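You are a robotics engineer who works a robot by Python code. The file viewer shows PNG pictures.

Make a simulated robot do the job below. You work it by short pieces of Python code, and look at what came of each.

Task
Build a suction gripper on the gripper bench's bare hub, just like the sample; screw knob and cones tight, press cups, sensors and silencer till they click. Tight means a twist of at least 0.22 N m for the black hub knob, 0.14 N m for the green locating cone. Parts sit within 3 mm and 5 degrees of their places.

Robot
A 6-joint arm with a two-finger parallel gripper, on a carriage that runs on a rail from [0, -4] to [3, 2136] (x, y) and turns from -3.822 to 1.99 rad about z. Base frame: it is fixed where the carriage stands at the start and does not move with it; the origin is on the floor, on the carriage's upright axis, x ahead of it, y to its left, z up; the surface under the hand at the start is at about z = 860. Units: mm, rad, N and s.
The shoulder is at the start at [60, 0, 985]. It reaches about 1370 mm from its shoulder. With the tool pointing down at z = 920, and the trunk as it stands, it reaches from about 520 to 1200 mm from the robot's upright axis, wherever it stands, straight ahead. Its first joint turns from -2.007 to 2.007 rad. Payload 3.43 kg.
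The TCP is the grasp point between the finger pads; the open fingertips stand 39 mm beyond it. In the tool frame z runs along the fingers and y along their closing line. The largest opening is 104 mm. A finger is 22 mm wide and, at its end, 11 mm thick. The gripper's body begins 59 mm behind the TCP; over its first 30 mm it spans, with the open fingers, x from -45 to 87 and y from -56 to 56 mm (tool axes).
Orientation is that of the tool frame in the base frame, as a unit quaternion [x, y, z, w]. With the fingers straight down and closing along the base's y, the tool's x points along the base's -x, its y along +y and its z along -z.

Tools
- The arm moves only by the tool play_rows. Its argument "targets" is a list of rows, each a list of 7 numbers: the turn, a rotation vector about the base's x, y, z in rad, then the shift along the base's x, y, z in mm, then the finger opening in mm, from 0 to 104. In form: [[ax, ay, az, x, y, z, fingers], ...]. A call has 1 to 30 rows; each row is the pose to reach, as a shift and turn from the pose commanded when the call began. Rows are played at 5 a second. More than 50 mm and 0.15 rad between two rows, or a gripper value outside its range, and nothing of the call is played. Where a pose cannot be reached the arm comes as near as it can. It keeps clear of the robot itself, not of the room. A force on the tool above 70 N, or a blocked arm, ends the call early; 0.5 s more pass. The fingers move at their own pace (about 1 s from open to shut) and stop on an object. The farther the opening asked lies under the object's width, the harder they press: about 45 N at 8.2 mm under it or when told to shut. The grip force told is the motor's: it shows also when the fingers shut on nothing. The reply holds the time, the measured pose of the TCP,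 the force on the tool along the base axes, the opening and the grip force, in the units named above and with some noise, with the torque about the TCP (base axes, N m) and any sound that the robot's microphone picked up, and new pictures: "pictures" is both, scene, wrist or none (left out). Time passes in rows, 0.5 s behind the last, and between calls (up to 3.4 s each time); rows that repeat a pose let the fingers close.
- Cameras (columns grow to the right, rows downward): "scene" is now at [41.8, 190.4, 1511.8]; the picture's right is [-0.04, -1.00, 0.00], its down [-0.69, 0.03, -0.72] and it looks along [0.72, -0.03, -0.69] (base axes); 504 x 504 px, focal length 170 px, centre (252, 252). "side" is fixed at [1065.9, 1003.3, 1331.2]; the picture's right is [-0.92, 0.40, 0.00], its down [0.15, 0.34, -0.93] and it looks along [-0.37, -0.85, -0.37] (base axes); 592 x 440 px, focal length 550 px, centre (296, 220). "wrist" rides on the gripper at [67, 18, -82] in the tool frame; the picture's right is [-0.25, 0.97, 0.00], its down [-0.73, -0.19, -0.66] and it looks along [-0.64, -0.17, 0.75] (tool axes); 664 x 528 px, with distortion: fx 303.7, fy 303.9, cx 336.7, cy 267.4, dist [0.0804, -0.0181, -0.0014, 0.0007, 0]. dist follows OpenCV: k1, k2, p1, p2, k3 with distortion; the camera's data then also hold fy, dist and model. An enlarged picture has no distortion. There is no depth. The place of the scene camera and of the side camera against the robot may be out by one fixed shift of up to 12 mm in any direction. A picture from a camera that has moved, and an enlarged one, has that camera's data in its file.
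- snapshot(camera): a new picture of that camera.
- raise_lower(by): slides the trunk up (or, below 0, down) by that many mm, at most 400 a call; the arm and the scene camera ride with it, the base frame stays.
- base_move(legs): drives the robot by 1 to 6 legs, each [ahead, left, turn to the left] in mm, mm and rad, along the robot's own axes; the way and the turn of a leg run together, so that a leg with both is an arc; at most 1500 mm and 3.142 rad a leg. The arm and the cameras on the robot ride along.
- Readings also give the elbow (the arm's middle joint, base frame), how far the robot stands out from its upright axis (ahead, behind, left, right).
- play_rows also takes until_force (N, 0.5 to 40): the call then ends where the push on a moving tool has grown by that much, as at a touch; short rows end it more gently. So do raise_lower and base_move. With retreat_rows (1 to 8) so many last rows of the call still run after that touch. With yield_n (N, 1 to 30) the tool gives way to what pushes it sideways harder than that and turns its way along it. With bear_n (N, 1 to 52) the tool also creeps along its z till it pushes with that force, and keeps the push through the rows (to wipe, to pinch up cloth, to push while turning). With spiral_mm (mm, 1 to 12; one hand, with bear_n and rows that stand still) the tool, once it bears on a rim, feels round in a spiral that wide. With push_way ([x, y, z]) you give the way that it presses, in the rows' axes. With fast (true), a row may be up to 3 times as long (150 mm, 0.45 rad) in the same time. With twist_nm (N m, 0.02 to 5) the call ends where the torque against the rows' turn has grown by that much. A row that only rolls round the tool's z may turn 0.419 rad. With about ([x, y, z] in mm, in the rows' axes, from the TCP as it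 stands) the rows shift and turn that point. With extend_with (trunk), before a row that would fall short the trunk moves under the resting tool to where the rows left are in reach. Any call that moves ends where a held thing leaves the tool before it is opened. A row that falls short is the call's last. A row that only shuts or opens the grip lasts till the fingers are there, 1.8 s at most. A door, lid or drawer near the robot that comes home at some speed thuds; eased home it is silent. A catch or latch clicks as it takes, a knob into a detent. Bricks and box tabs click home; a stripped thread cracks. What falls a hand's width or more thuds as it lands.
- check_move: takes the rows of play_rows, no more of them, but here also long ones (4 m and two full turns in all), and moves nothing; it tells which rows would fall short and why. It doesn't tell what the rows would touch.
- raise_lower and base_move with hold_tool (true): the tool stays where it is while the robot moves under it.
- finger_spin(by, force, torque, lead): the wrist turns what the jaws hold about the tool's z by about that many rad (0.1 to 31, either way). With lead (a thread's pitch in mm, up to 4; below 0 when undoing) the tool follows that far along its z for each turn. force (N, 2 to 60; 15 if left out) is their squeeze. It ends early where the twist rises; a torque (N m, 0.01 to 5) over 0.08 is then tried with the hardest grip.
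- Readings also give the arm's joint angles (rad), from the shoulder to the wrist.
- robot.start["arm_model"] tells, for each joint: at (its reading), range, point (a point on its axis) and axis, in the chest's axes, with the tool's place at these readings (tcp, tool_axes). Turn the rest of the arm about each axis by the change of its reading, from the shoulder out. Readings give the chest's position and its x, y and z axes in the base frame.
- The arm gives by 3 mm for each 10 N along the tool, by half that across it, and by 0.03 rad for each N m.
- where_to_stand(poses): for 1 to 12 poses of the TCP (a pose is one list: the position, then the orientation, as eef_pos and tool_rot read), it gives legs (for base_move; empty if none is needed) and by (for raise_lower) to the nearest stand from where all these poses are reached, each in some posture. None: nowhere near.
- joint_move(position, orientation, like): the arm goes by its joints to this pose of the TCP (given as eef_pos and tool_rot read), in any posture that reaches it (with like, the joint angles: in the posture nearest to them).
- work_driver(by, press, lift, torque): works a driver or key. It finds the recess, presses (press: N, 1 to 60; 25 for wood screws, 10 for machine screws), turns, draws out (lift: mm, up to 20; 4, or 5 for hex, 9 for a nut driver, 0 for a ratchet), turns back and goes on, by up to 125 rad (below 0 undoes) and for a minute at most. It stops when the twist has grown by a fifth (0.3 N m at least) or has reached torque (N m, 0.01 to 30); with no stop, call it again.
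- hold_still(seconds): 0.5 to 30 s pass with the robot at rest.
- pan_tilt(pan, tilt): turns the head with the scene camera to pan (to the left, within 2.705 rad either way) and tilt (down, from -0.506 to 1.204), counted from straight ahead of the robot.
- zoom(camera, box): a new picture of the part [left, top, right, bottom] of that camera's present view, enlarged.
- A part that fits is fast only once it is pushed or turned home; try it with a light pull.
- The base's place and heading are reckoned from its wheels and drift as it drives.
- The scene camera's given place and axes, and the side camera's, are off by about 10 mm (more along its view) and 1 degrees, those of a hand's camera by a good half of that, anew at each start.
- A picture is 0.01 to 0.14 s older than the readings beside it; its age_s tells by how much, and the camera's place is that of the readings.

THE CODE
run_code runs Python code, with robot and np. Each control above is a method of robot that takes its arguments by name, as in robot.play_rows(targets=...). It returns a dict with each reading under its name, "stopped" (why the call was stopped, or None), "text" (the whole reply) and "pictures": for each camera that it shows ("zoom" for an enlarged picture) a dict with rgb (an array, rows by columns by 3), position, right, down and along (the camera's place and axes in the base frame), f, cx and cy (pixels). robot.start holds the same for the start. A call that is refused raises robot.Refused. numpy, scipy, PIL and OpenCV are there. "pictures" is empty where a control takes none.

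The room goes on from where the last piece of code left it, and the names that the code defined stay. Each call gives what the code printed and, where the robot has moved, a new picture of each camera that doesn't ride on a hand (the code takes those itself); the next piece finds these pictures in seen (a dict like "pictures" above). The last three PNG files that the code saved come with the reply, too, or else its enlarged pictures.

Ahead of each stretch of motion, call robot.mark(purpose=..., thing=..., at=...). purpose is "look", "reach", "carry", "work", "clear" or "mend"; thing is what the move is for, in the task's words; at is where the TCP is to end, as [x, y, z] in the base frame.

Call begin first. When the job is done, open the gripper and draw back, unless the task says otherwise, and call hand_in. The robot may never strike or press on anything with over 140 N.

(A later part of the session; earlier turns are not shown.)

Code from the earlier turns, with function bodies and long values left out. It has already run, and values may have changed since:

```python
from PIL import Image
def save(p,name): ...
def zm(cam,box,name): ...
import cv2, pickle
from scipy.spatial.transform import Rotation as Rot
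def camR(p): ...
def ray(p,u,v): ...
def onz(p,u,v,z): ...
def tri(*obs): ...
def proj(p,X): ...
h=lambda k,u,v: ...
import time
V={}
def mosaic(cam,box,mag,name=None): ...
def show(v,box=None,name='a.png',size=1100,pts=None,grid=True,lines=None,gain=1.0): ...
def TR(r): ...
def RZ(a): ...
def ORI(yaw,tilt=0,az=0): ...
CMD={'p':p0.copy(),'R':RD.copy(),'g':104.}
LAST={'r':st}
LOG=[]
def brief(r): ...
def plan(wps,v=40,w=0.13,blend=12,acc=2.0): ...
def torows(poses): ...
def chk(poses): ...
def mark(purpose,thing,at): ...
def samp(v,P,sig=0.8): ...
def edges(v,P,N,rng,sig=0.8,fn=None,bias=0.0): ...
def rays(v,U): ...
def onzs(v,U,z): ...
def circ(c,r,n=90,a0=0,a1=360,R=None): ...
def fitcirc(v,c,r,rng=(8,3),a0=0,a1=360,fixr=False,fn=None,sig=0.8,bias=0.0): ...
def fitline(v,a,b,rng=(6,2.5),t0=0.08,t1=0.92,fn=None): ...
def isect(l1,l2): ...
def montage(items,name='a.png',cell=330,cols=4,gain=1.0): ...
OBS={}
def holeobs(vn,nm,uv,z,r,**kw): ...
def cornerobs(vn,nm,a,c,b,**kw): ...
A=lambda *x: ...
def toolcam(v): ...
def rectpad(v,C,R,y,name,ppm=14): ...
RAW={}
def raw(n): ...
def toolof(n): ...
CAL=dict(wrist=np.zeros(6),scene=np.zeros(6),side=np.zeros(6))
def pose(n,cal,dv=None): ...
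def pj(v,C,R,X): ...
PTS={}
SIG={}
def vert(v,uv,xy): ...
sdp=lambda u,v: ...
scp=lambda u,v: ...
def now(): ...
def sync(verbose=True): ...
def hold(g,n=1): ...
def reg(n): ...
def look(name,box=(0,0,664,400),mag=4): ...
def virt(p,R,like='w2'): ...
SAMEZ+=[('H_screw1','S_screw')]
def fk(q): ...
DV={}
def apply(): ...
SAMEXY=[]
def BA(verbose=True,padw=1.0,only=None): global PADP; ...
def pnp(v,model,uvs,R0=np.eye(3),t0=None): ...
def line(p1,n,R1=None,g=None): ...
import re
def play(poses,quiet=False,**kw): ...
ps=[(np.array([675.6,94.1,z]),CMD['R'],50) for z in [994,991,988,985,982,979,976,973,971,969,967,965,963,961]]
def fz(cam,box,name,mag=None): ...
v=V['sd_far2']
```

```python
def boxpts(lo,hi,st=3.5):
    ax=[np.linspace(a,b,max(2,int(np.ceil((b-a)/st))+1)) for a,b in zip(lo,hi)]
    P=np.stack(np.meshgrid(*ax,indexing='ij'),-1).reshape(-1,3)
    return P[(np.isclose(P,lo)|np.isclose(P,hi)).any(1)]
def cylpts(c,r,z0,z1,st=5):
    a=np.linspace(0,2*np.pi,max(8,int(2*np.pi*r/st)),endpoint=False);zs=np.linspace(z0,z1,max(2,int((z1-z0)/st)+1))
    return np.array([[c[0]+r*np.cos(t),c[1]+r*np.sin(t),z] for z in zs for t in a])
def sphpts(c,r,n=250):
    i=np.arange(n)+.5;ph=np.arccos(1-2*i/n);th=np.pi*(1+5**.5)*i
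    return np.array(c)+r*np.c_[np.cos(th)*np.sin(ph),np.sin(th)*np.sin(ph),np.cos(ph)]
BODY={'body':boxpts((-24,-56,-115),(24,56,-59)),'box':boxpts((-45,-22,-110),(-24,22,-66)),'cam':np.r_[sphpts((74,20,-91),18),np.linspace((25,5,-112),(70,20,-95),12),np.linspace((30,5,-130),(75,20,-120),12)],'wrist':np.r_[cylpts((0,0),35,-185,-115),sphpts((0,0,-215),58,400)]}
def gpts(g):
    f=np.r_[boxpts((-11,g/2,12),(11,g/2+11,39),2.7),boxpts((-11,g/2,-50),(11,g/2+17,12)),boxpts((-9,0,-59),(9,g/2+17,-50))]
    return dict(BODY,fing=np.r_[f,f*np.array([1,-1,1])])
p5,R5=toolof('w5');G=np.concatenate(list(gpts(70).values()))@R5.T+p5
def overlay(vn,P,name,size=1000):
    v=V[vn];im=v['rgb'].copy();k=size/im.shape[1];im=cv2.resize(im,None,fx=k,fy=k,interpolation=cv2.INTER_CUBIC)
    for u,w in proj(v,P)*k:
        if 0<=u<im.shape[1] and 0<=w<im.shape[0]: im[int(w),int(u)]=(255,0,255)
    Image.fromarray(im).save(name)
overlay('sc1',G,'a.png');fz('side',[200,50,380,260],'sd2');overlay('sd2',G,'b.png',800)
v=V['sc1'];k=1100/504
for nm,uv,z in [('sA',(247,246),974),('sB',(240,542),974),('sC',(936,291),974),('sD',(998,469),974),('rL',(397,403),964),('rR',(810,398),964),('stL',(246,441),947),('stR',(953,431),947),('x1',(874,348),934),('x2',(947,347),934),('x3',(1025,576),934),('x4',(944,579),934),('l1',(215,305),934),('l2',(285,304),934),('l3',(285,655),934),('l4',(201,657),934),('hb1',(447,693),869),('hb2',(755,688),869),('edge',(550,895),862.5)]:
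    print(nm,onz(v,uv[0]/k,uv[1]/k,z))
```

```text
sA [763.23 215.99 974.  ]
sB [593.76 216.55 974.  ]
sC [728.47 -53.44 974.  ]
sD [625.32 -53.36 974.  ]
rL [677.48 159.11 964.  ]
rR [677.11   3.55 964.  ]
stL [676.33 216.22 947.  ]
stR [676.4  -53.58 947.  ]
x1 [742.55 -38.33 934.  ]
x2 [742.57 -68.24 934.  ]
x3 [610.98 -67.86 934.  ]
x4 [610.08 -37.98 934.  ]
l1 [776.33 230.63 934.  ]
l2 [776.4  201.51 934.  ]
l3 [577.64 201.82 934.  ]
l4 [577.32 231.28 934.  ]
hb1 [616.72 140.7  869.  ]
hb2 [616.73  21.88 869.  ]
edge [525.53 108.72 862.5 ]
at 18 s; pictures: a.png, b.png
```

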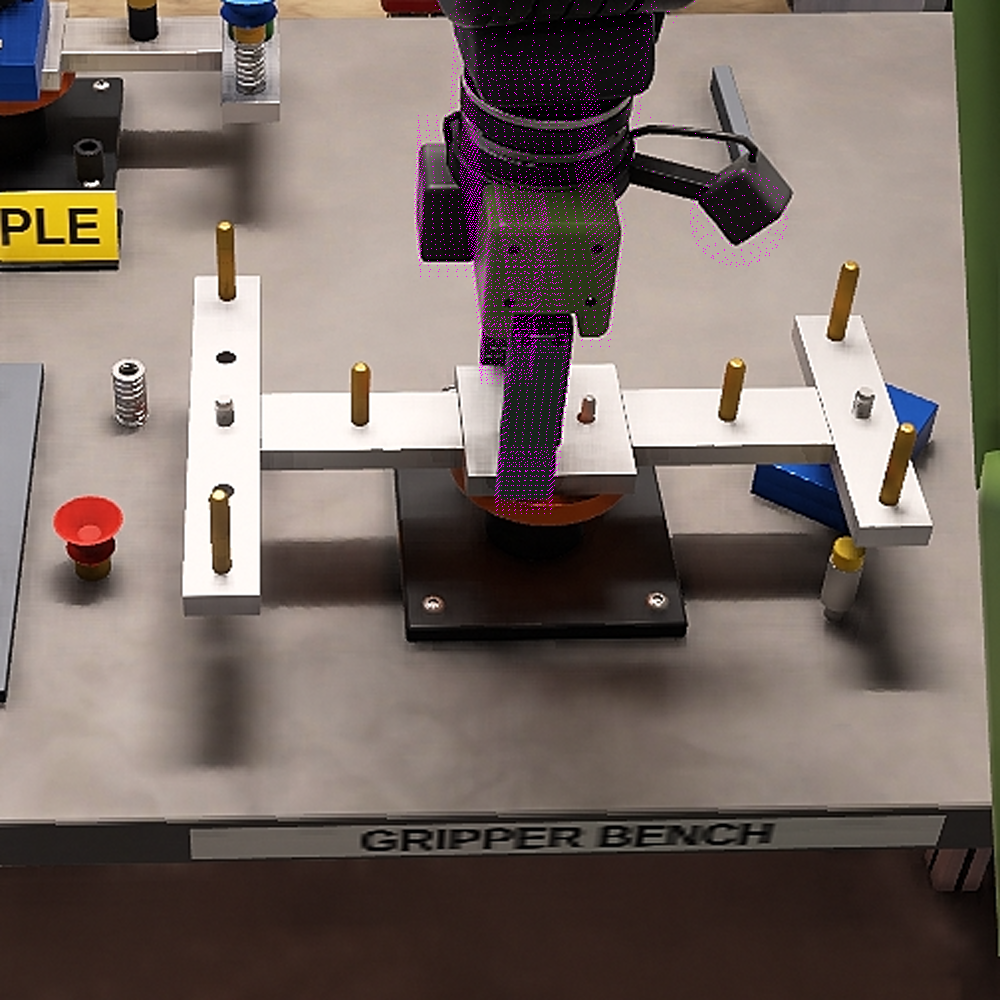

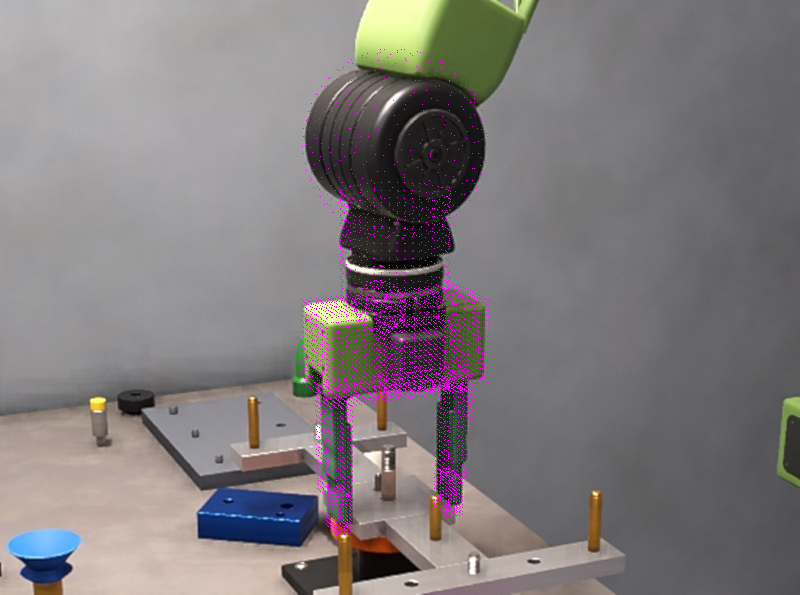

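```python
ZT=862.5;HC=np.array([676.0,81.6]);ZF=934.0
ENV={}
def B_(c,h,z0,z1,yaw=0): return ('b',np.array([c[0],c[1],(z0+z1)/2]),np.array([h[0],h[1],(z1-z0)/2]),RZ(yaw))
def C_(c,r,z0,z1): return ('c',np.array([c[0],c[1],(z0+z1)/2]),r,(z1-z0)/2)
def sdf(s,P):
    if s[0]=='b':
        q=np.abs((P-s[1])@s[3])-s[2]
    else:
        d=P-s[1];q=np.c_[np.hypot(d[:,0],d[:,1])-s[2],np.abs(d[:,2])-s[3]]
    return np.linalg.norm(np.maximum(q,0),axis=1)+np.minimum(q.max(1),0)
OFF=dict(A=(84.6,134.5),B=(-84.6,134.5),C=(52,-134.5),D=(-52,-134.5),RL=(0,77.6),RR=(0,-77.6),stL=(0,134.5),stR=(0,-134.5),s1=(-41.9,134.5),s2=(41.9,134.5))
def addframe(pre,c):
    o=lambda k:c+np.array(OFF[k])
    ENV[pre+'base']=[B_(c,(60,60),ZT,ZT+8),C_(c,20,ZT,912),C_(c,37.5,910,922.5)]
    ENV[pre+'frame']=[B_(c,(35,35),922.5,ZF),B_(c,(18,135),922.5,ZF),B_(o('stL'),(100,15),922.5,ZF),B_(o('stR'),(67,15),922.5,ZF)]
    for k in 'ABCD':ENV[pre+'stem'+k]=[C_(o(k),4,ZF,ZF+40.5)]
    for k in('RL','RR'):ENV[pre+'stem'+k]=[C_(o(k),4,ZF,ZF+30.5)]
    for k in('stL','stR'):ENV[pre+k]=[C_(o(k),4,ZF,ZF+13.5)]
    ENV[pre+'stud']=[C_(c,5,ZF,973),C_(c+[0,-18],3,ZF,947)]
def cupS(c,z,blue):
    return [C_(c,7.5,z,z+12),C_(c,14.5 if blue else 10.5,z+12,z+24),C_(c,21 if blue else 14.5,z+22,z+(34 if blue else 31))]
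def coneS(c,z): return [C_(c,12.3,z,z+17),C_(c,8.3,z,z+46),C_(c,5.5,z,z+57)]
addframe('',HC);SC=np.array([984.3,338.8]);addframe('S_',SC)
for k in 'ABCD':ENV['S_cup'+k]=[C_(SC+OFF[k],7.5,ZF,962)]+cupS(SC+OFF[k],961.5,True)
for k in('RL','RR'):ENV['S_cup'+k]=[C_(SC+OFF[k],7,ZF,955)]+cupS(SC+OFF[k],954.5,False)
for k in('stL','stR'):ENV['S_cone'+k]=coneS(SC+OFF[k],ZF+1)
for k in('s1','s2'):ENV['S_'+k]=[C_(SC+OFF[k],7,ZF,ZF+33)]
ENV['S_block']=[B_(SC+[-22,0],(41,26.5),ZF,955),C_(SC,18,955,975),C_(SC+[-47,0],9,955,987)]
ENV['sign']=[B_((889,339),(7,65),ZT,898)]
ENV['table']=[B_((830,500),(305,940),ZT-30,ZT)]
ENV['wall']=[B_((800,-640),(900,200),0,2500)]
ENV['tray']=[B_((700,430),(97,125),ZT,ZT+11)]
ENV['tray2']=[B_((675,-255),(60,100),ZT,ZT+17)]
ENV['block']=[B_((721.6,-67.4),(40.5,26),ZT,883,-34.7)]
ENV['sensN']=[C_(PTS['sensor_near'],7,ZT,905)];ENV['sensF']=[C_(PTS['sensor_far'],7,ZT,905)]
ENV['silencer']=[C_((604,-122),9,ZT,905)];ENV['knob']=[C_((739,-378),18,ZT,882)]
ENV['cone1']=coneS(PTS['cone1'],ZT);ENV['cone2']=coneS(PTS['cone2_tip'],ZT)
for k in(1,2,3):ENV['spring%d'%k]=[C_(PTS['spring%d_top'%k],7.2,ZT,891)]
ENV['spring4']=[B_((753,115),(15,7),ZT,ZT+14.5)]
for k in(1,2):ENV['red%d'%k]=cupS(PTS['red%d_top'%k],ZT,False);ENV['blue%d'%k]=cupS(PTS['blue%d_top'%k],ZT+5,True)
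ENV['spacer1']=[C_(PTS['spacer1_top'],7,ZT,890)]
b3=onz(V['sd_near'],1060/2,628/2,896.5);print('blue3',b3);ENV['blue3']=cupS(b3,ZT,True)
def clear(p,R,g,held=None,skip=(),top=3,skipheld=()):
    parts=gpts(g) if held is None else dict(gpts(g),held=held);out=[]
    for pn,P in parts.items():
        W=P@R.T+p;c=W.mean(0);rad=np.linalg.norm(W-c,axis=1).max()
        for en,ss in ENV.items():
            if en in skip or (pn=='held' and en in skipheld):continue
            d=min([sdf(s,W).min() for s in ss if sdf(s,c[None])[0]-rad<30] or [99])
            if d<99: out.append((round(float(d),1),pn,en))
    return sorted(out)[:top] or [(99,'','')]
def pathclear(poses,held=None,skip=(),sub=3,top=4,skipheld=()):
    best={};a=(CMD['p'],CMD['R'],CMD['g'])
    for i,b in enumerate(poses):
        rv=Rot.from_matrix(b[1]@a[1].T).as_rotvec()
        for t in np.linspace(0,1,sub+1)[1:]:
            for d,pn,en in clear(a[0]+(b[0]-a[0])*t,Rot.from_rotvec(rv*t).as_matrix()@a[1],a[2]+(b[2]-a[2])*t,held,skip,6,skipheld):
                if d<best.get((pn,en),(99,))[0]:best[pn,en]=(d,i)
        a=b
    return sorted([(d,pn,en,i) for (pn,en),(d,i) in best.items()])[:top]
def tcp(tip,R): return np.array(tip,float)-39*R[:,2]
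ub=np.array([np.cos(np.radians(-34.7)),np.sin(np.radians(-34.7)),0])
for tilt in(20,25,30,35):
    for sg in(0,8,15):
        R=ORI(145.3,tilt,145.3);tip=np.array([721.6,-67.4,ZT+2.5+11*np.sin(np.radians(tilt))])+sg*ub
        print(tilt,sg,clear(tcp(tip,R),R,64,skip=('table','block')),clear(tcp(tip,R)-40*R[:,2],R,64,skip=('table','block'),top=1))
```

```text
blue3 [580.71 579.29 896.5 ]
20 0 [(3.3, 'fing', 'frame'), (5.3, 'box', 'stemC'), (10.0, 'body', 'stemC')] [(3.4, 'fing', 'frame')]
20 8 [(8.1, 'box', 'stemC'), (9.5, 'fing', 'frame'), (18.0, 'body', 'stemC')] [(9.4, 'fing', 'frame')]
20 15 [(11.3, 'box', 'stemC'), (15.0, 'fing', 'frame'), (25.0, 'body', 'stemC')] [(15.0, 'fing', 'frame')]
25 0 [(6.7, 'fing', 'frame'), (9.7, 'box', 'stemC'), (18.7, 'body', 'stemC')] [(6.6, 'fing', 'frame')]
25 8 [(12.8, 'fing', 'frame'), (14.1, 'box', 'stemC'), (26.7, 'body', 'stemC')] [(12.8, 'fing', 'frame')]
25 15 [(18.2, 'fing', 'frame'), (19.9, 'box', 'stemC'), (28.4, 'fing', 'tray2')] [(18.2, 'fing', 'frame')]
30 0 [(10.0, 'fing', 'frame'), (15.7, 'box', 'stemC'), (24.9, 'fing', 'stemC')] [(10.0, 'fing', 'frame')]
30 8 [(16.0, 'fing', 'frame'), (22.6, 'box', 'stemC'), (30.9, 'fing', 'stemC')] [(15.9, 'fing', 'frame')]
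30 15 [(21.2, 'fing', 'frame'), (27.2, 'fing', 'tray2'), (29.1, 'box', 'stemC')] [(21.1, 'fing', 'frame')]
35 0 [(13.2, 'fing', 'frame'), (24.0, 'box', 'stemC'), (28.5, 'fing', 'stemC')] [(13.3, 'fing', 'frame')]
35 8 [(18.9, 'fing', 'frame'), (29.6, 'fing', 'tray2'), (31.6, 'box', 'stemC')] [(18.9, 'fing', 'frame')]
35 15 [(23.9, 'fing', 'frame'), (25.9, 'fing', 'tray2'), (39.6, 'fing', 'stemC')] [(23.9, 'fing', 'frame')]
at 18 s; pictures: none, as the robot has not moved
```

```python
Rb=ORI(145.3,27,145.3);tipb=np.array([721.6,-67.4,ZT+7.8])+6*ub;Tb=tcp(tipb,Rb)
p=CMD['p'].copy()
ps1=hold(84,1)
CMD['g']=84
ps2=plan([((p[0],p[1],1000),None,84,22),((p[0]+12,p[1]-12,1036),None,82,30),(Tb-135*Rb[:,2],Rb,72,36),(Tb-50*Rb[:,2],Rb,68,28)])
print(pathclear(ps2));chk(ps2);CMD['g']=50
```

```text
[(5.7, 'fing', 'base', 0), (6.6, 'fing', 'frame', 0), (19.3, 'fing', 'stemC', 8), (28.0, 'fing', 'block', 15)]
16 rows; every row is in reach
at 18 s; pictures: scene, side
```

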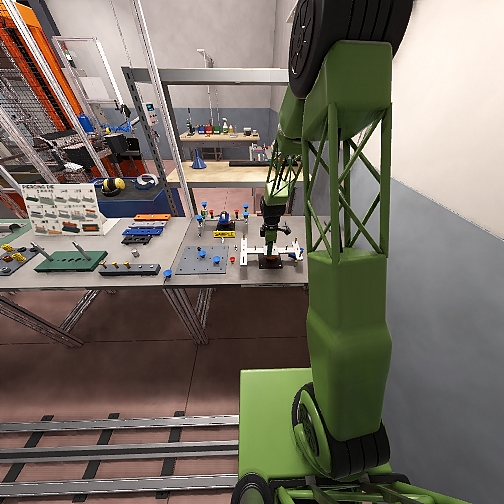

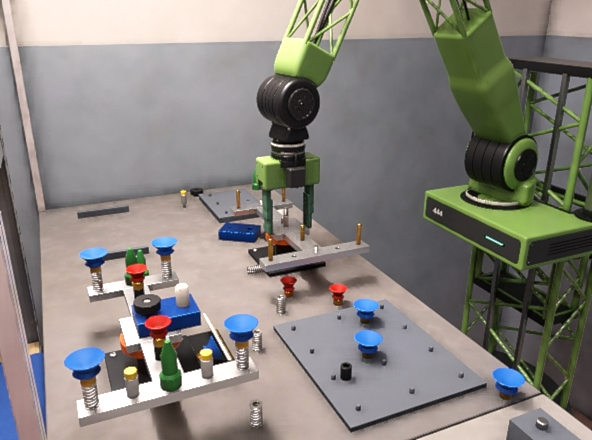

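```python
mark('clear','gripper frame',(p[0],p[1],1000))
play(ps1,quiet=True)
mark('reach','blue block',Tb)
r=play(ps2)
look('w6');show('w6',name='a.png',size=1400)
```

```text
t 22.0 pos [759.3 -94.  948.9] cmd [759.75 -93.82 949.6 ] rot err [ 3.1 -0.6  1.1] F [-0.9, 0.2, -1.1] T [0.03, 0.04, 0.03] gap 68.0 grip 0.0 q [0.19, 0.705, 0.0, 1.798, 0.211, 1.087, -2.869]  
   | joints allow a turn about the tool's z of: [5.76, 0.0]
w6 tool [760.16 -95.43 948.3 ] -cmd [ 0.41 -1.61 -1.3 ] rot mrad [ 4.79 -0.54  3.35]
at 22 s; pictures: scene, side, a.png
```

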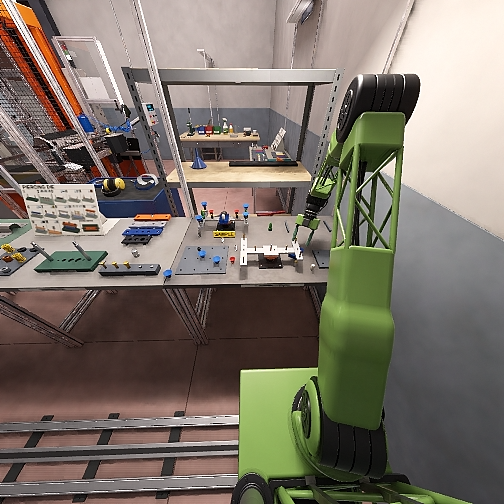

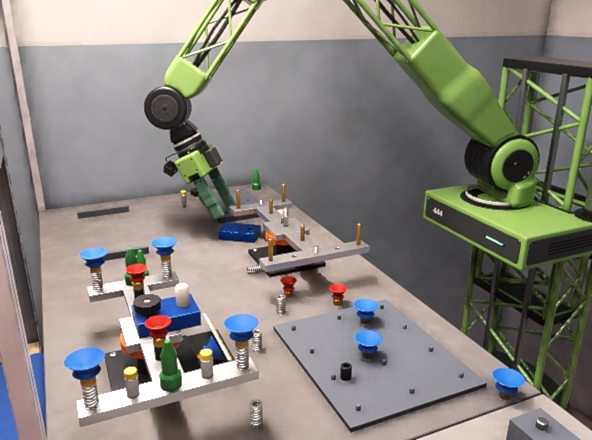

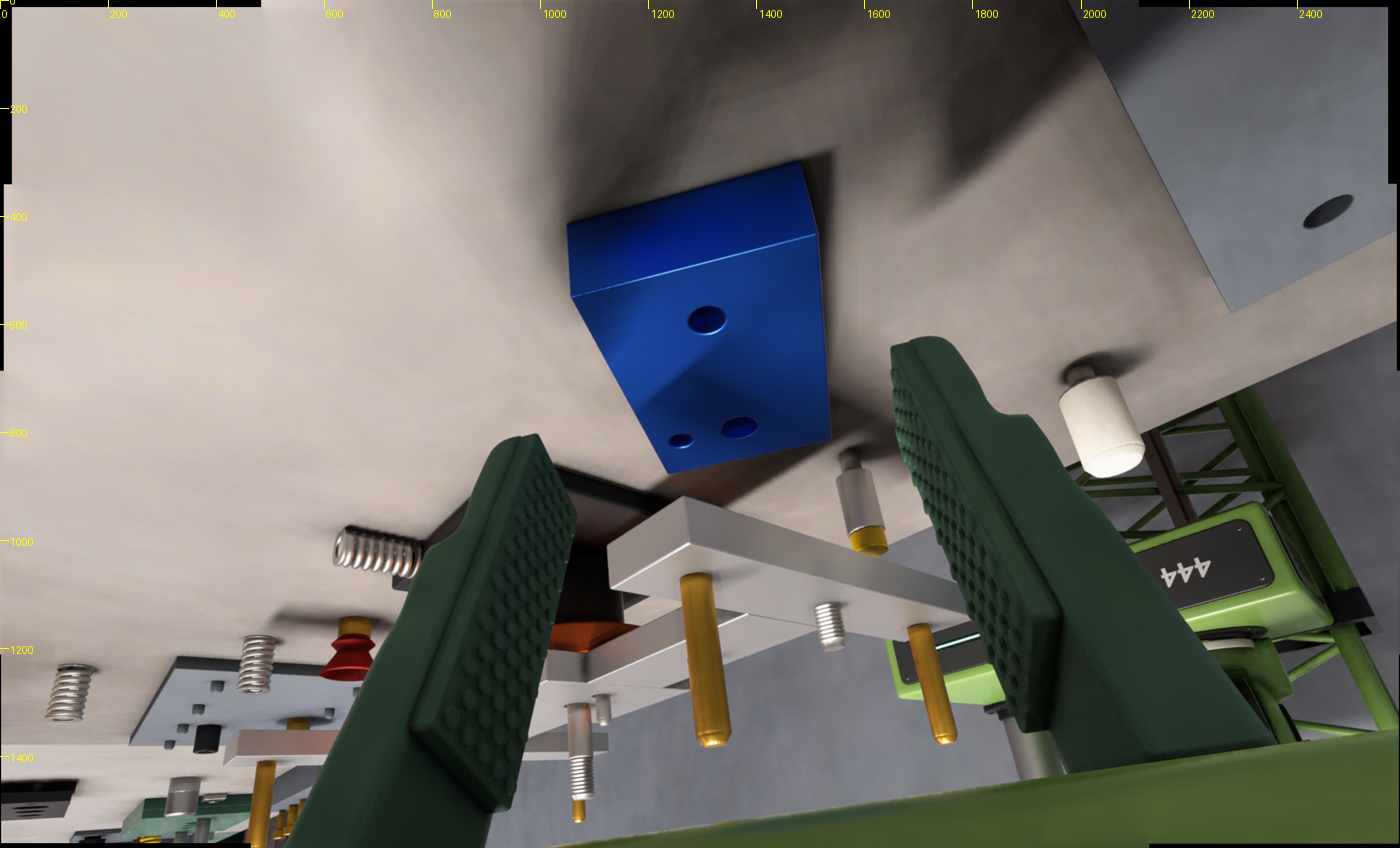

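```python
v=V['w6'];items=[]
for nm,a,c,b in [('t1',(660,460),(571,297),(810,236)),('t0',(580,295),(817,234),(831,430)),('t3',(818,250),(832,440),(680,471)),('t2',(820,442),(668,473),(578,310)),('b1',(571,290),(567,224),(790,163)),('b0',(580,220),(801,160),(816,228))]:
    x=cornerobs('w6','K_'+nm,A(*a),A(*c),A(*b),rng=(4,2));print(nm,onzs(v,x,883 if nm[0]=='t' else 862.5)[0])
for nm,uv,r in [('sil',(707,320),4.5),('big',(739,427),5.7),('small',(680,441),3.8)]: holeobs('w6','K_'+nm,A(*uv),883,r,rng=(5,2.5))
montage(items,'a.png',cols=5,cell=260)
show('w6',[950,880,1850,1560],'b.png',size=1350)
fz('side',[205,190,305,265],'sd3');show('sd3',name='c.png',size=1184)
```

```text
t1 [770.85 -70.84 883.  ]
t0 [ 739.53 -114.33  883.  ]
t3 [673.44 -66.17 883.  ]
t2 [704.7  -23.18 883.  ]
b1 [771.3  -71.57 862.5 ]
b0 [ 740.32 -114.63  862.5 ]
w6 K_sil [741.73 -82.6  883.  ] 4.44 0.28
w6 K_big [703.59 -55.22 883.  ] 5.44 0.27
w6 K_small [714.13 -40.68 883.  ] 3.59 0.27
at 22 s; pictures: a.png, b.png, c.png
```

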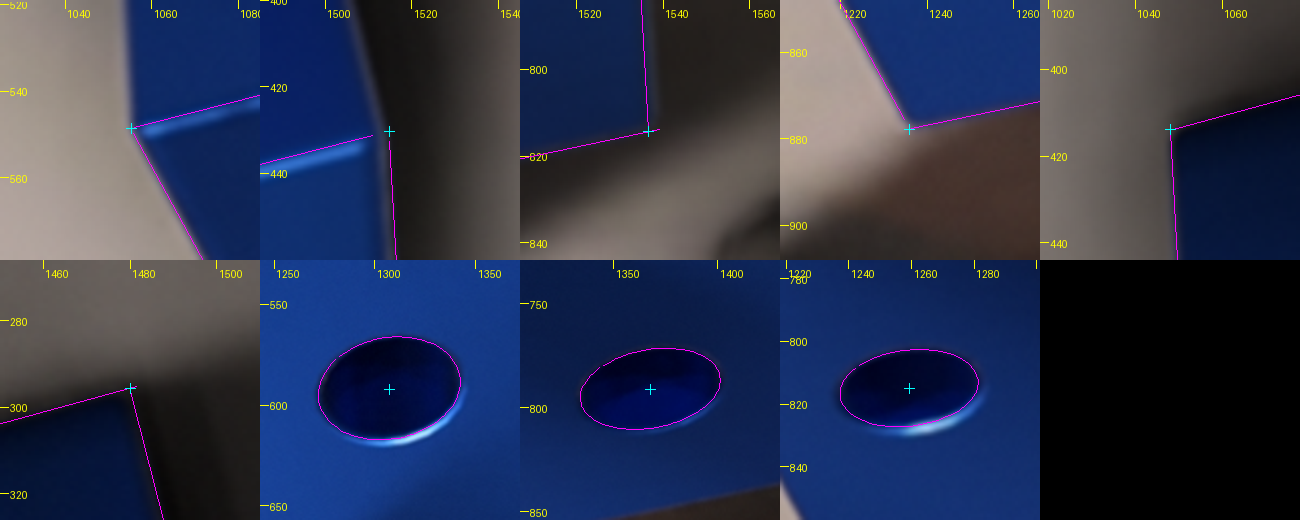

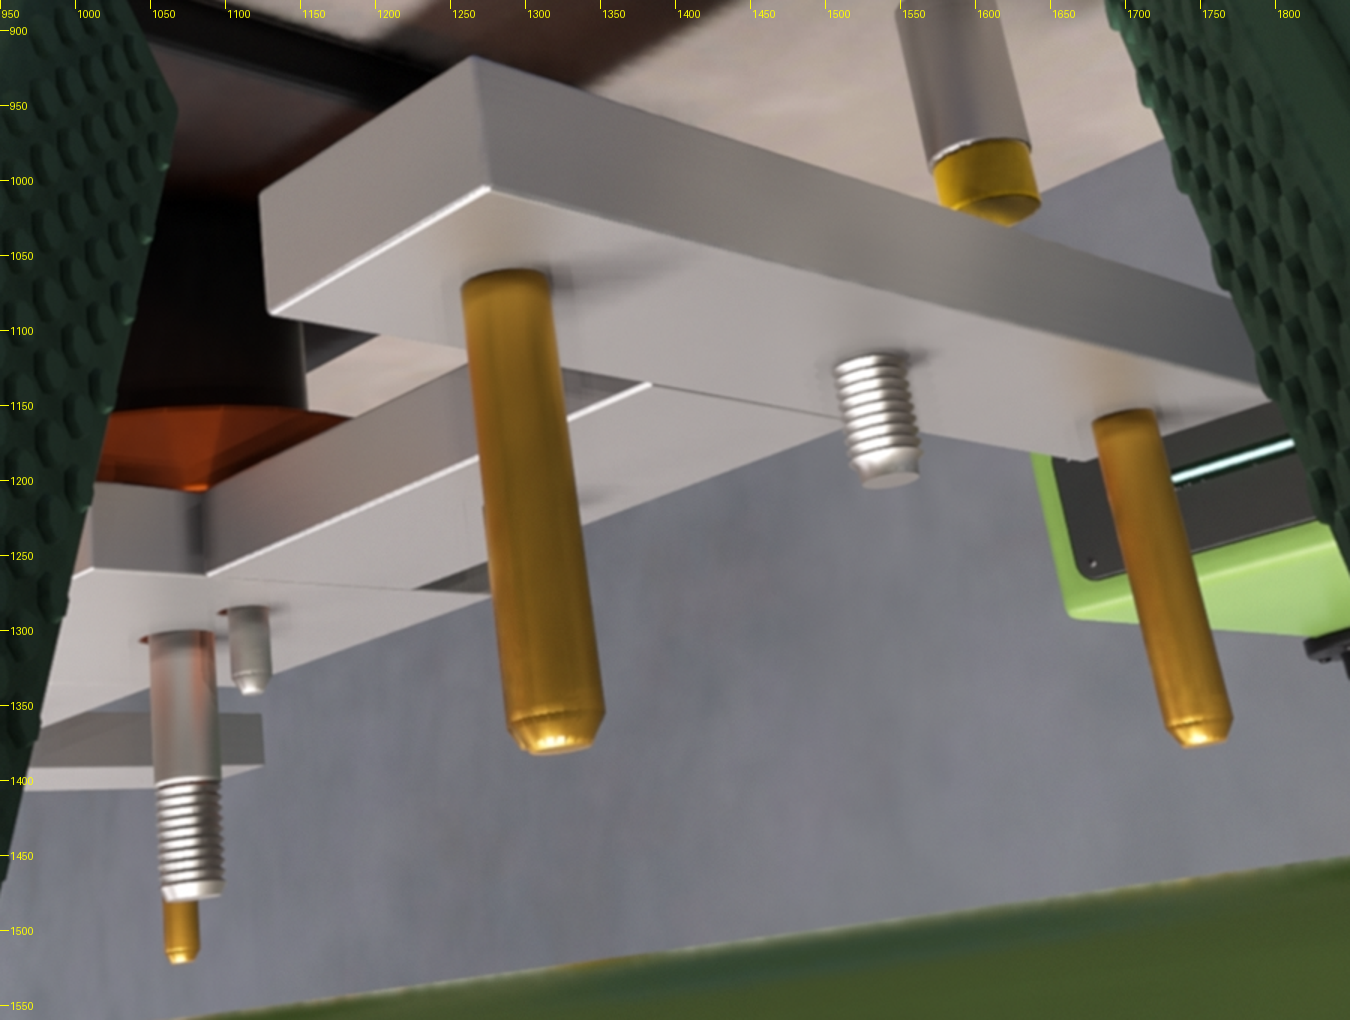

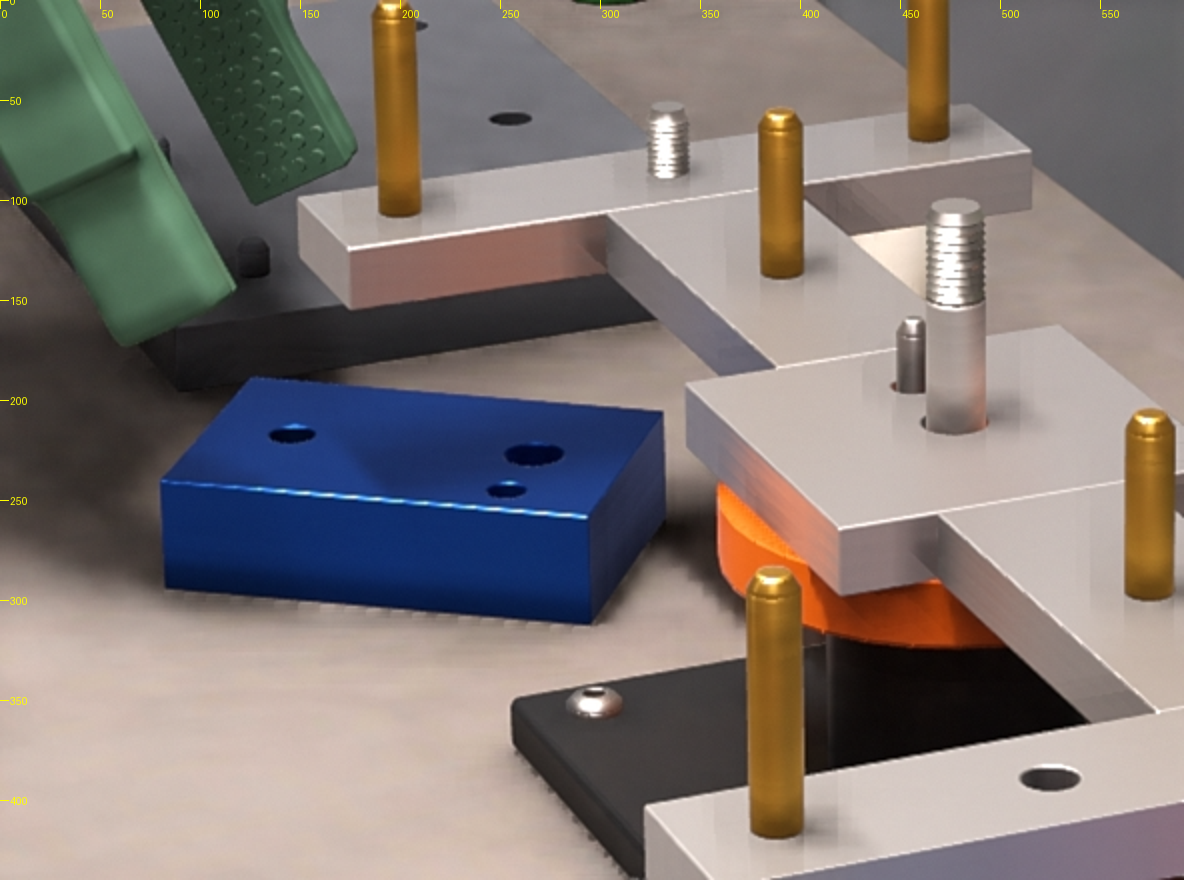

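```python
def addobs(vn,d,k=1,o=(0,0),sig=0.8):
    for nm,uv in d.items(): OBS[vn,nm]=np.array(uv,float)/k+np.array(o);SIG[vn,nm]=sig
addobs('w6',dict(hubstud_top=(192,895),dowel_top=(251,690),M_C=(556,747),M_D=(1199,743),M_stR=(890,481),M_x2=(489,186),M_x1=(270,315),M_B=(181,962)),1.5,(950,880),1.2)
addobs('sd3',dict(hubstud_top=(956,205),dowel_top=(912,320),M_RR=(780,113),M_stR=(668,107),M_x2=(298,198),M_x1=(349,248),M_A=(773,572),M_RL=(1149,414),K_sil=(292,433),K_big=(534,453),K_small=(506,490),K_t0=(252,378),K_t1=(162,481),K_t2=(589,517),K_t3=(663,411),K_b1=(165,587),M_s2=(1050,778),M_pl3=(686,383),M_pl2=(840,529),M_pl4=(1059,325)),2)
for n in('K_t0','K_t1','K_t2','K_t3','K_b1'):SIG['w6',n]=1.5
fz('scene',[237,225,321,309],'sc2');show('sc2',[0,70,504,330],name='a.png',size=1512)
fz('side',[262,190,372,272],'sd4');show('sd4',name='b.png',size=1184)
show('w6',[1900,600,2200,920],'c.png',size=900)
```

```text
at 22 s; pictures: a.png, b.png, c.png
```

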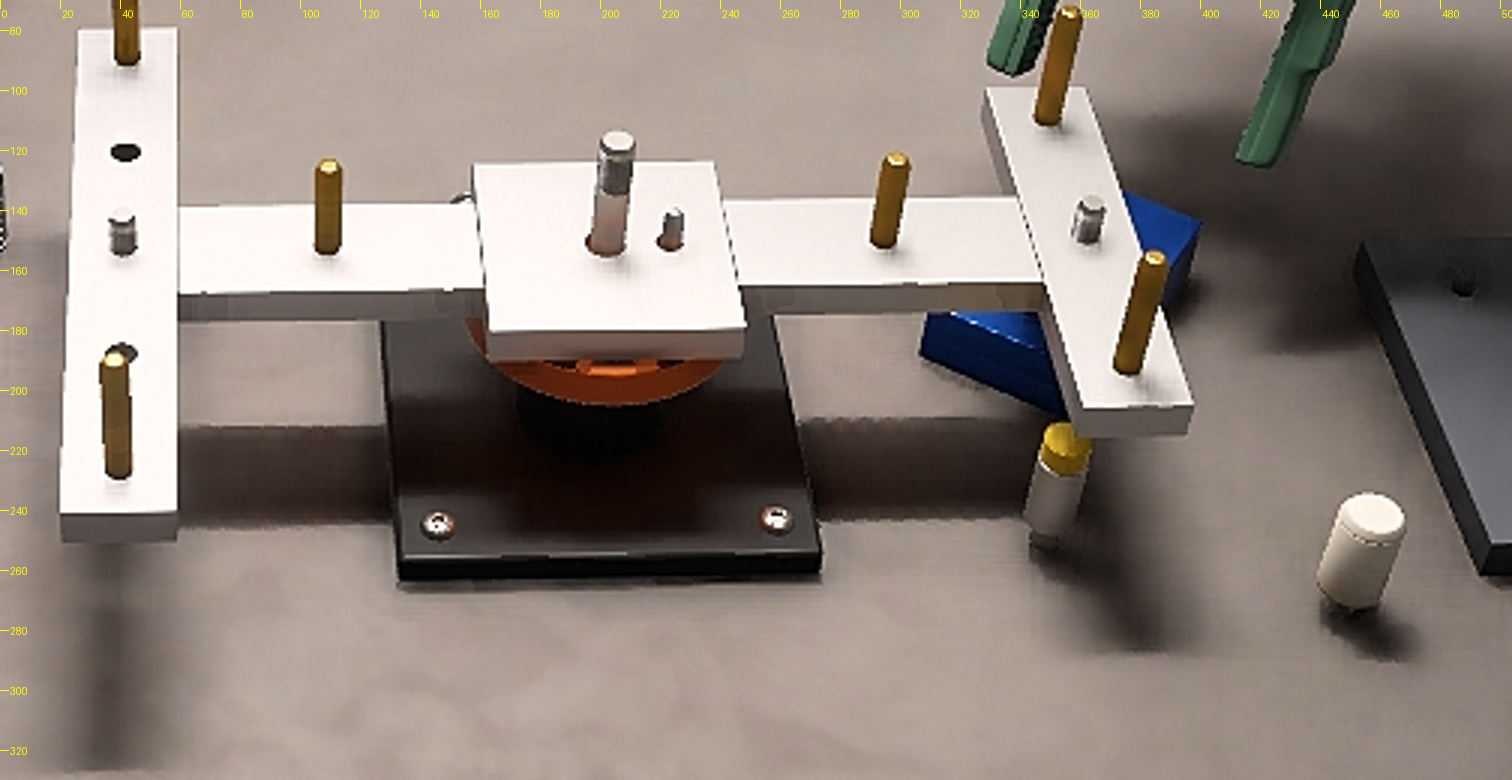

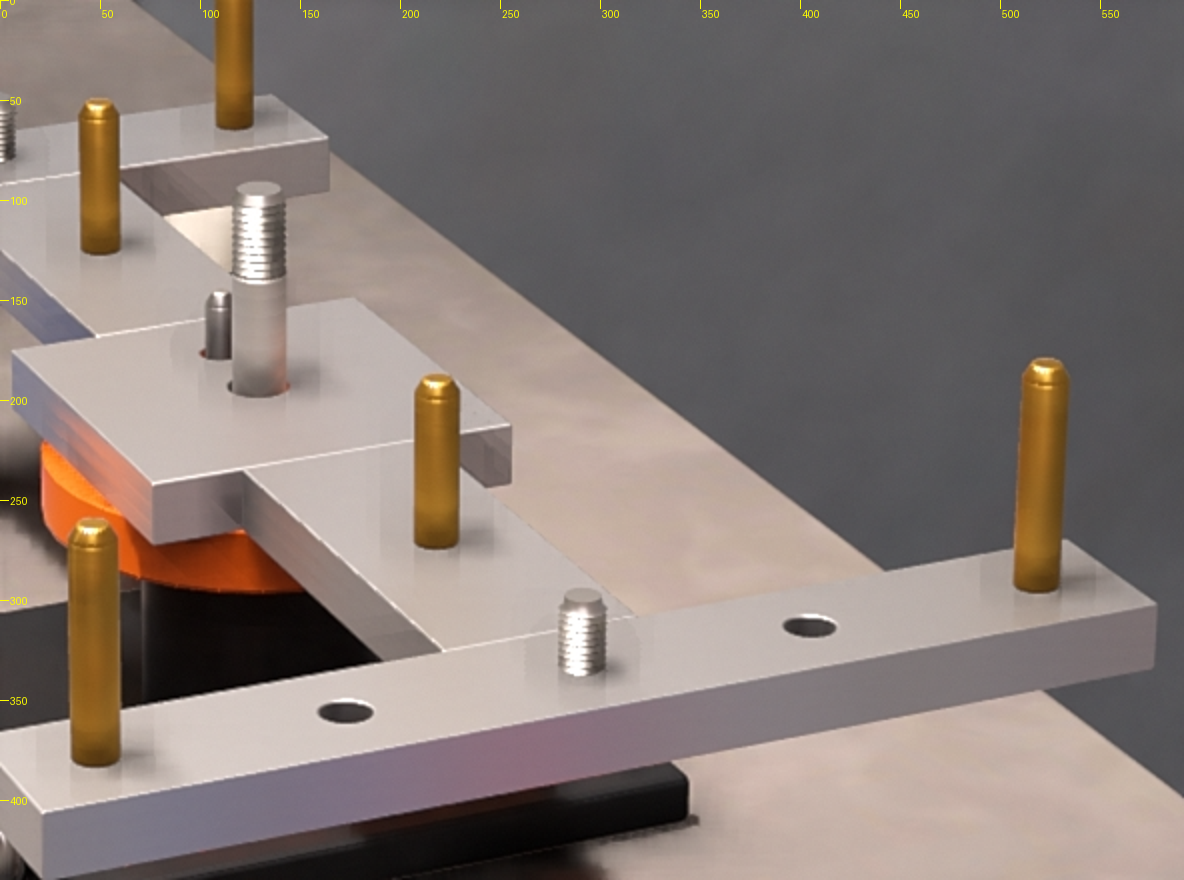

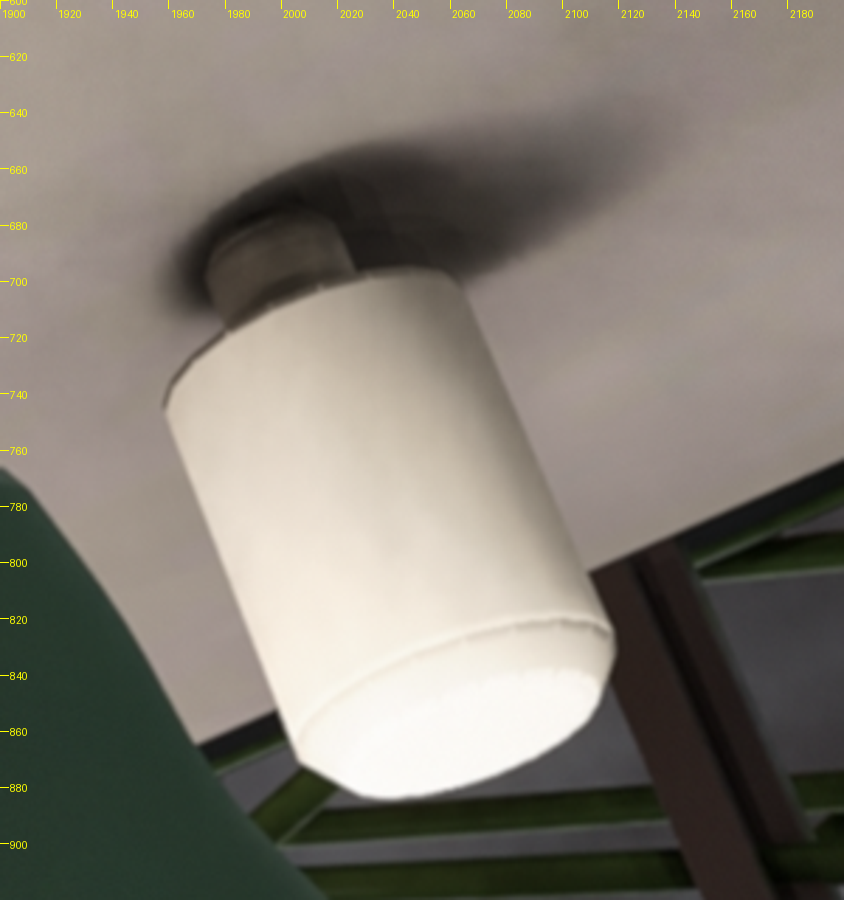

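```python
addobs('sc2',dict(hubstud_top=(618,139),dowel_top=(674,211),M_C=(1070,11),M_D=(1155,257),M_stR=(1092,202),M_RR=(897,158),M_RL=(329,164),M_B=(114,358),M_s2=(126,152),M_x1=(986,88),M_x2=(1084,87),M_pl3=(712,162),M_pl2=(474,165),M_pl4=(745,327),M_pl1=(489,331),silencer=(1372,510),H_screw1=(776,516),K_t0=(1203,222)),3,(0,70),0.8)
addobs('sd4',dict(hubstud_top=(259,188),dowel_top=(219,293),M_RR=(99,103),M_RL=(437,380),M_A=(92,523),M_B=(1046,364),M_stL=(583,595),M_s2=(346,711),M_s1=(810,625),M_pl3=(12,351),M_pl2=(152,485),M_pl4=(355,299),M_pl1=(511,425)),2)
addobs('w6',dict(silencer=(2065,860)),sig=2);addobs('sd_hub',dict(silencer=(461,208)),1100/592,sig=1.5)
SAMEZ+=[('M_A','M_B'),('M_A','M_C'),('M_A','M_D'),('M_RL','M_RR'),('M_x1','M_x2'),('M_x1','M_s2'),('M_pl1','M_pl2'),('M_pl1','M_pl3'),('M_pl1','M_pl4'),('K_sil','K_big'),('K_sil','K_small'),('K_sil','K_t0'),('K_sil','K_t1'),('K_sil','K_t2'),('K_sil','K_t3')]
SAMEXY+=[('K_t1','K_b1')]
t=time.time();BA(False,only=[n for (a,n) in OBS if n[0] in 'MKH']+['hubstud_top','dowel_top','silencer','sensor_near','cone1']);print(time.time()-t)
```

```text
wrist [ -1.95  -2.48 -11.78  -5.    -2.69  14.1 ] +- [1.01 0.31 2.69 1.31 1.72 1.76] 
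scene [  0.38  19.14  52.2  -12.39  16.82  13.53] 
side [ 34.7   16.85 -35.88 -44.19  46.59 -21.04] 
pad [-39.13   4.01   3.92  -2.28] pad rms px 3.24 tip [6.46 3.85]
w0 [ 2.4   2.23 -0.14  0.83 -0.86  0.96]
w1 [-0.86 -1.49 -0.15 -0.74 -0.11  0.85]
w3 [ 1.72  0.14 -1.17 -0.6   0.47 -0.81]
w6 [-1.12  0.9   4.25 -1.4   3.4  -2.15]
H_screw1   [629.52  38.94 879.37] +- [1.27 1.12 3.06] w3:0.7 sc2:4.7
K_b1       [770.81 -70.51 874.12] +- [0.77 0.94 2.79] w6:0.5 sd3:1.4
K_big      [703.78 -53.77 896.08] +- [0.9  0.95 2.83] w6:0.2 sd3:4.2
K_sil      [741.64 -81.93 896.05] +- [0.8  0.92 2.82] w6:0.1 sd3:3.0
K_small    [714.64 -39.41 896.04] +- [0.88 0.98 2.83] w6:0.3 sd3:1.7
K_t0       [ 738.83 -113.73  896.1 ] +- [0.82 0.91 2.82] w6:0.8 sd3:4.4 sc2:1.6
K_t1       [770.77 -70.49 895.86] +- [0.77 0.94 2.82] w6:2.0 sd3:2.3
K_t2       [704.96 -21.21 896.01] +- [0.92 1.04 2.83] w6:2.3 sd3:0.7
K_t3       [673.28 -64.29 896.12] +- [0.99 0.98 2.83] w6:0.8 sd3:7.1
M_A        [ 893.56  443.02 1042.48] +- [234.84 600.68 248.77] sd3:194.6 sd4:177.9
M_B        [597.69 224.57 988.83] +- [1.72 2.25 3.13] w6:8.5 sc2:4.6 sd4:14.5
M_C        [731.01 -54.46 988.86] +- [1.38 1.59 3.01] w6:7.3 sc2:2.4
M_D        [628.84 -52.03 990.78] +- [2.6  1.87 3.59] w6:12.9 sc2:3.2
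M_RL       [685.02 170.56 975.38] +- [1.43 2.34 2.91] sd3:2.5 sc2:4.7 sd4:2.9
M_RR       [678.07   3.61 975.59] +- [1.21 1.94 2.91] sd3:3.7 sc2:4.3 sd4:3.6
M_pl1      [645.87 121.94 945.35] +- [1.2  1.5  2.85] sc2:1.3 sd4:0.6
M_pl2      [717.37 124.86 945.16] +- [1.14 1.82 2.85] sd3:2.1 sc2:4.5 sd4:2.5
M_pl3      [714.28  50.25 945.34] +- [0.96 1.25 2.84] sd3:0.1 sc2:0.3 sd4:0.3
M_pl4      [642.96  47.63 945.52] +- [1.27 1.84 2.85] sd3:3.5 sc2:3.8 sd4:2.4
M_s2       [729.24 231.72 945.14] +- [2.36 4.71 3.42] sd3:5.3 sc2:9.1 sd4:4.5
M_stR      [677.45 -52.43 961.68] +- [0.99 0.99 2.93] w6:1.3 sd3:3.0 sc2:0.4
M_x1       [743.38 -38.   947.09] +- [0.87 1.08 2.83] w6:3.7 sd3:3.0 sc2:1.1
M_x2       [743.3  -68.27 947.28] +- [0.85 0.99 2.84] w6:3.4 sd3:2.1 sc2:1.1
cone1      [956.56  51.19 924.99] +- [0.82 1.04 2.84] w0:0.3 sd0:9.2 sc0:2.1 w3:0.2
dowel_top  [679.61  66.05 957.74] +- [1.04 1.12 2.88] sc_right:1.0 sd_far2:0.7 w3:0.3 w6:10.3 sd3:1.0 sc2:1.7 sd4:0.9
hubstud_top [679.68  83.66 983.13] +- [1.04 1.19 2.85] sc_right:2.6 sd_far2:0.6 w3:0.3 sd_hub:0.9 w6:12.0 sd3:0.7 sc2:3.8 sd4:0.7
sensor_near [629.   -42.77 921.4 ] +- [1.47 1.83 3.02] sc_right:2.2 sd_far2:0.6
silencer   [ 600.69 -121.5   914.56] +- [1.35 1.52 3.01] sc2:3.6 w6:12.1 sd_hub:20.3
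3.6197922229766846
at 22 s; pictures: none, as the robot has not moved
```

```python
CAL.update(wrist=np.array([1.16,-3.5,-3.23,-9.76,-2.65,-0.2]),scene=np.array([0.55,1.79,-0.76,-3.26,-15.98,17.88]),side=np.array([1.15,-5.3,1.66,-5.05,8.26,-8.19]));DV.clear();PADP=np.array([-27.97,4.15,4.14,-0.24]);apply()
OBS.pop(('sd3','M_A'));PTS.clear()
t=time.time();BA(False,only=[n for (a,n) in OBS if n[0] in 'MKH']+['hubstud_top','dowel_top','silencer','sensor_near','cone1']);print(time.time()-t)
```

```text
wrist [ 1.06 -3.5  -2.6  -9.52 -2.27 -0.22] +- [0.33 0.17 0.83 0.93 1.18 1.18] 
scene [ -0.45   1.66  -0.01  -3.32 -15.44  18.18] 
side [ 1.59 -4.13  0.73 -5.78  8.   -8.54] 
pad [-27.38   4.14   4.13  -0.29] pad rms px 0.9 tip [-0.26 -0.22]
w0 [ 0.6   0.22  0.24 -0.03 -0.38  0.29]
w1 [-0.75 -0.09 -0.06 -0.06 -0.02  0.18]
w3 [ 0.04 -0.48 -0.05 -0.07 -0.08  0.01]
w6 [ 0.01  0.29 -0.12 -0.06 -0.01 -0.11]
H_screw1   [627.76  33.45 872.52] +- [0.54 0.48 1.06] w3:0.0 sc2:0.2
K_b1       [770.32 -69.99 860.39] +- [0.32 0.39 0.86] w6:0.6 sd3:0.4
K_big      [703.03 -54.44 882.02] +- [0.39 0.4  0.83] w6:0.1 sd3:0.6
K_sil      [741.21 -81.85 882.  ] +- [0.34 0.38 0.83] w6:0.0 sd3:0.6
K_small    [713.6  -39.85 882.01] +- [0.37 0.4  0.83] w6:0.1 sd3:0.2
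K_t0       [ 739.   -113.63  881.96] +- [0.39 0.41 0.83] w6:0.3 sd3:1.0 sc2:0.1
K_t1       [770.32 -69.98 881.96] +- [0.32 0.39 0.83] w6:0.6 sd3:1.3
K_t2       [704.04 -22.15 881.98] +- [0.41 0.48 0.83] w6:0.3 sd3:0.3
K_t3       [673.13 -65.54 882.01] +- [0.48 0.48 0.83] w6:1.1 sd3:0.5
M_B        [591.98 216.69 974.15] +- [0.6  0.74 0.91] w6:0.8 sc2:0.3 sd4:0.3
M_C        [727.92 -53.23 973.79] +- [0.73 0.76 0.84] w6:0.1 sc2:0.3
M_D        [624.06 -52.79 973.9 ] +- [1.01 0.66 0.87] w6:0.3 sc2:0.5
M_RL       [676.63 159.45 963.8 ] +- [0.51 0.76 0.86] sd3:0.4 sc2:0.2 sd4:0.4
M_RR       [676.04   3.76 963.8 ] +- [0.47 0.68 0.86] sd3:0.2 sc2:0.2 sd4:0.1
M_pl1      [641.75 116.46 933.69] +- [0.56 0.74 0.86] sc2:0.4 sd4:0.3
M_pl2      [710.91 116.05 933.67] +- [0.45 0.68 0.86] sd3:0.4 sc2:0.4 sd4:0.6
M_pl3      [710.66  46.74 933.7 ] +- [0.43 0.65 0.86] sd3:0.3 sc2:0.3 sd4:0.2
M_pl4      [641.54  46.86 933.7 ] +- [0.5  0.68 0.86] sd3:0.6 sc2:0.1 sd4:0.5
M_s2       [718.33 215.95 933.83] +- [0.51 0.77 0.83] sd3:0.2 sc2:0.3 sd4:0.3
M_stR      [675.67 -53.21 947.03] +- [0.46 0.46 0.84] w6:0.5 sd3:0.5 sc2:0.2
M_x1       [742.16 -38.56 933.83] +- [0.36 0.44 0.82] w6:0.8 sd3:0.4 sc2:0.1
M_x2       [742.29 -68.3  933.78] +- [0.37 0.42 0.82] w6:0.5 sd3:0.5 sc2:0.4
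cone1      [952.11  50.23 918.02] +- [0.38 0.3  0.87] w0:0.1 sd0:0.3 sc0:0.5 w3:0.1
dowel_top  [675.81  63.15 945.75] +- [0.38 0.43 0.86] sc_right:0.2 sd_far2:0.3 w3:0.3 w6:0.2 sd3:0.7 sc2:0.2 sd4:0.8
hubstud_top [675.74  81.08 972.02] +- [0.38 0.45 0.85] sc_right:0.3 sd_far2:0.3 w3:0.2 sd_hub:0.8 w6:1.0 sd3:0.6 sc2:0.3 sd4:0.2
sensor_near [629.34 -43.84 903.58] +- [0.96 1.41 1.1 ] sc_right:0.5 sd_far2:0.5
silencer   [ 601.91 -122.6   899.08] +- [0.68 0.55 0.91] sc2:0.7 w6:2.0 sd_hub:2.1
8.485495805740356
at 22 s; pictures: none, as the robot has not moved
```

```python
def shiftenv(dz):
    for k,ss in ENV.items():
        pass
ZT=860.2
ENV['table']=[B_((830,500),(305,940),ZT-30,ZT)]
ub=RZ(-35.75)[:,0];cb=np.mean([PTS['K_t%d'%i] for i in range(4)],0)
Rb=ORI(144.25,27,144.25);tipb=np.array([cb[0],cb[1],ZT+7.7])+6*ub;Tb=tcp(tipb,Rb);print(Tb)
ENV['block']=[B_(cb,(41,27),ZT,882,-35.75)]
ps=plan([(Tb,Rb,66,16)]);print(pathclear(ps,top=5))
mark('reach','blue block',Tb)
r=play(ps+[(Tb,Rb,40)])
look('w7',(150,0,520,400));show('w7',name='a.png',size=1100)
```

```text
[740.86 -81.68 902.65]
[(2.7, 'fing', 'table', 4), (6.0, 'fing', 'block', 2), (13.5, 'fing', 'frame', 0), (15.1, 'box', 'stemC', 4), (28.1, 'fing', 'stemC', 0)]
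t 23.4 pos [744.5 -81.5 910.9] cmd [740.86 -81.68 902.65] rot err [ 23.3 -27.   -4.5] F [5.8, 3.2, 29.7] T [0.7, -0.56, -0.19] gap 42.0 grip 8.9 q [0.188, 0.726, 0.0, 1.866, 0.267, 0.981, -2.908]  
   | joints allow a turn about the tool's z of: [5.76, 0.0]
w7 tool [744.88 -80.21 911.79] -cmd [4.02 1.47 9.14] rot mrad [ 27.02 -25.99  -5.74]
at 23 s; pictures: scene, side, a.png
```

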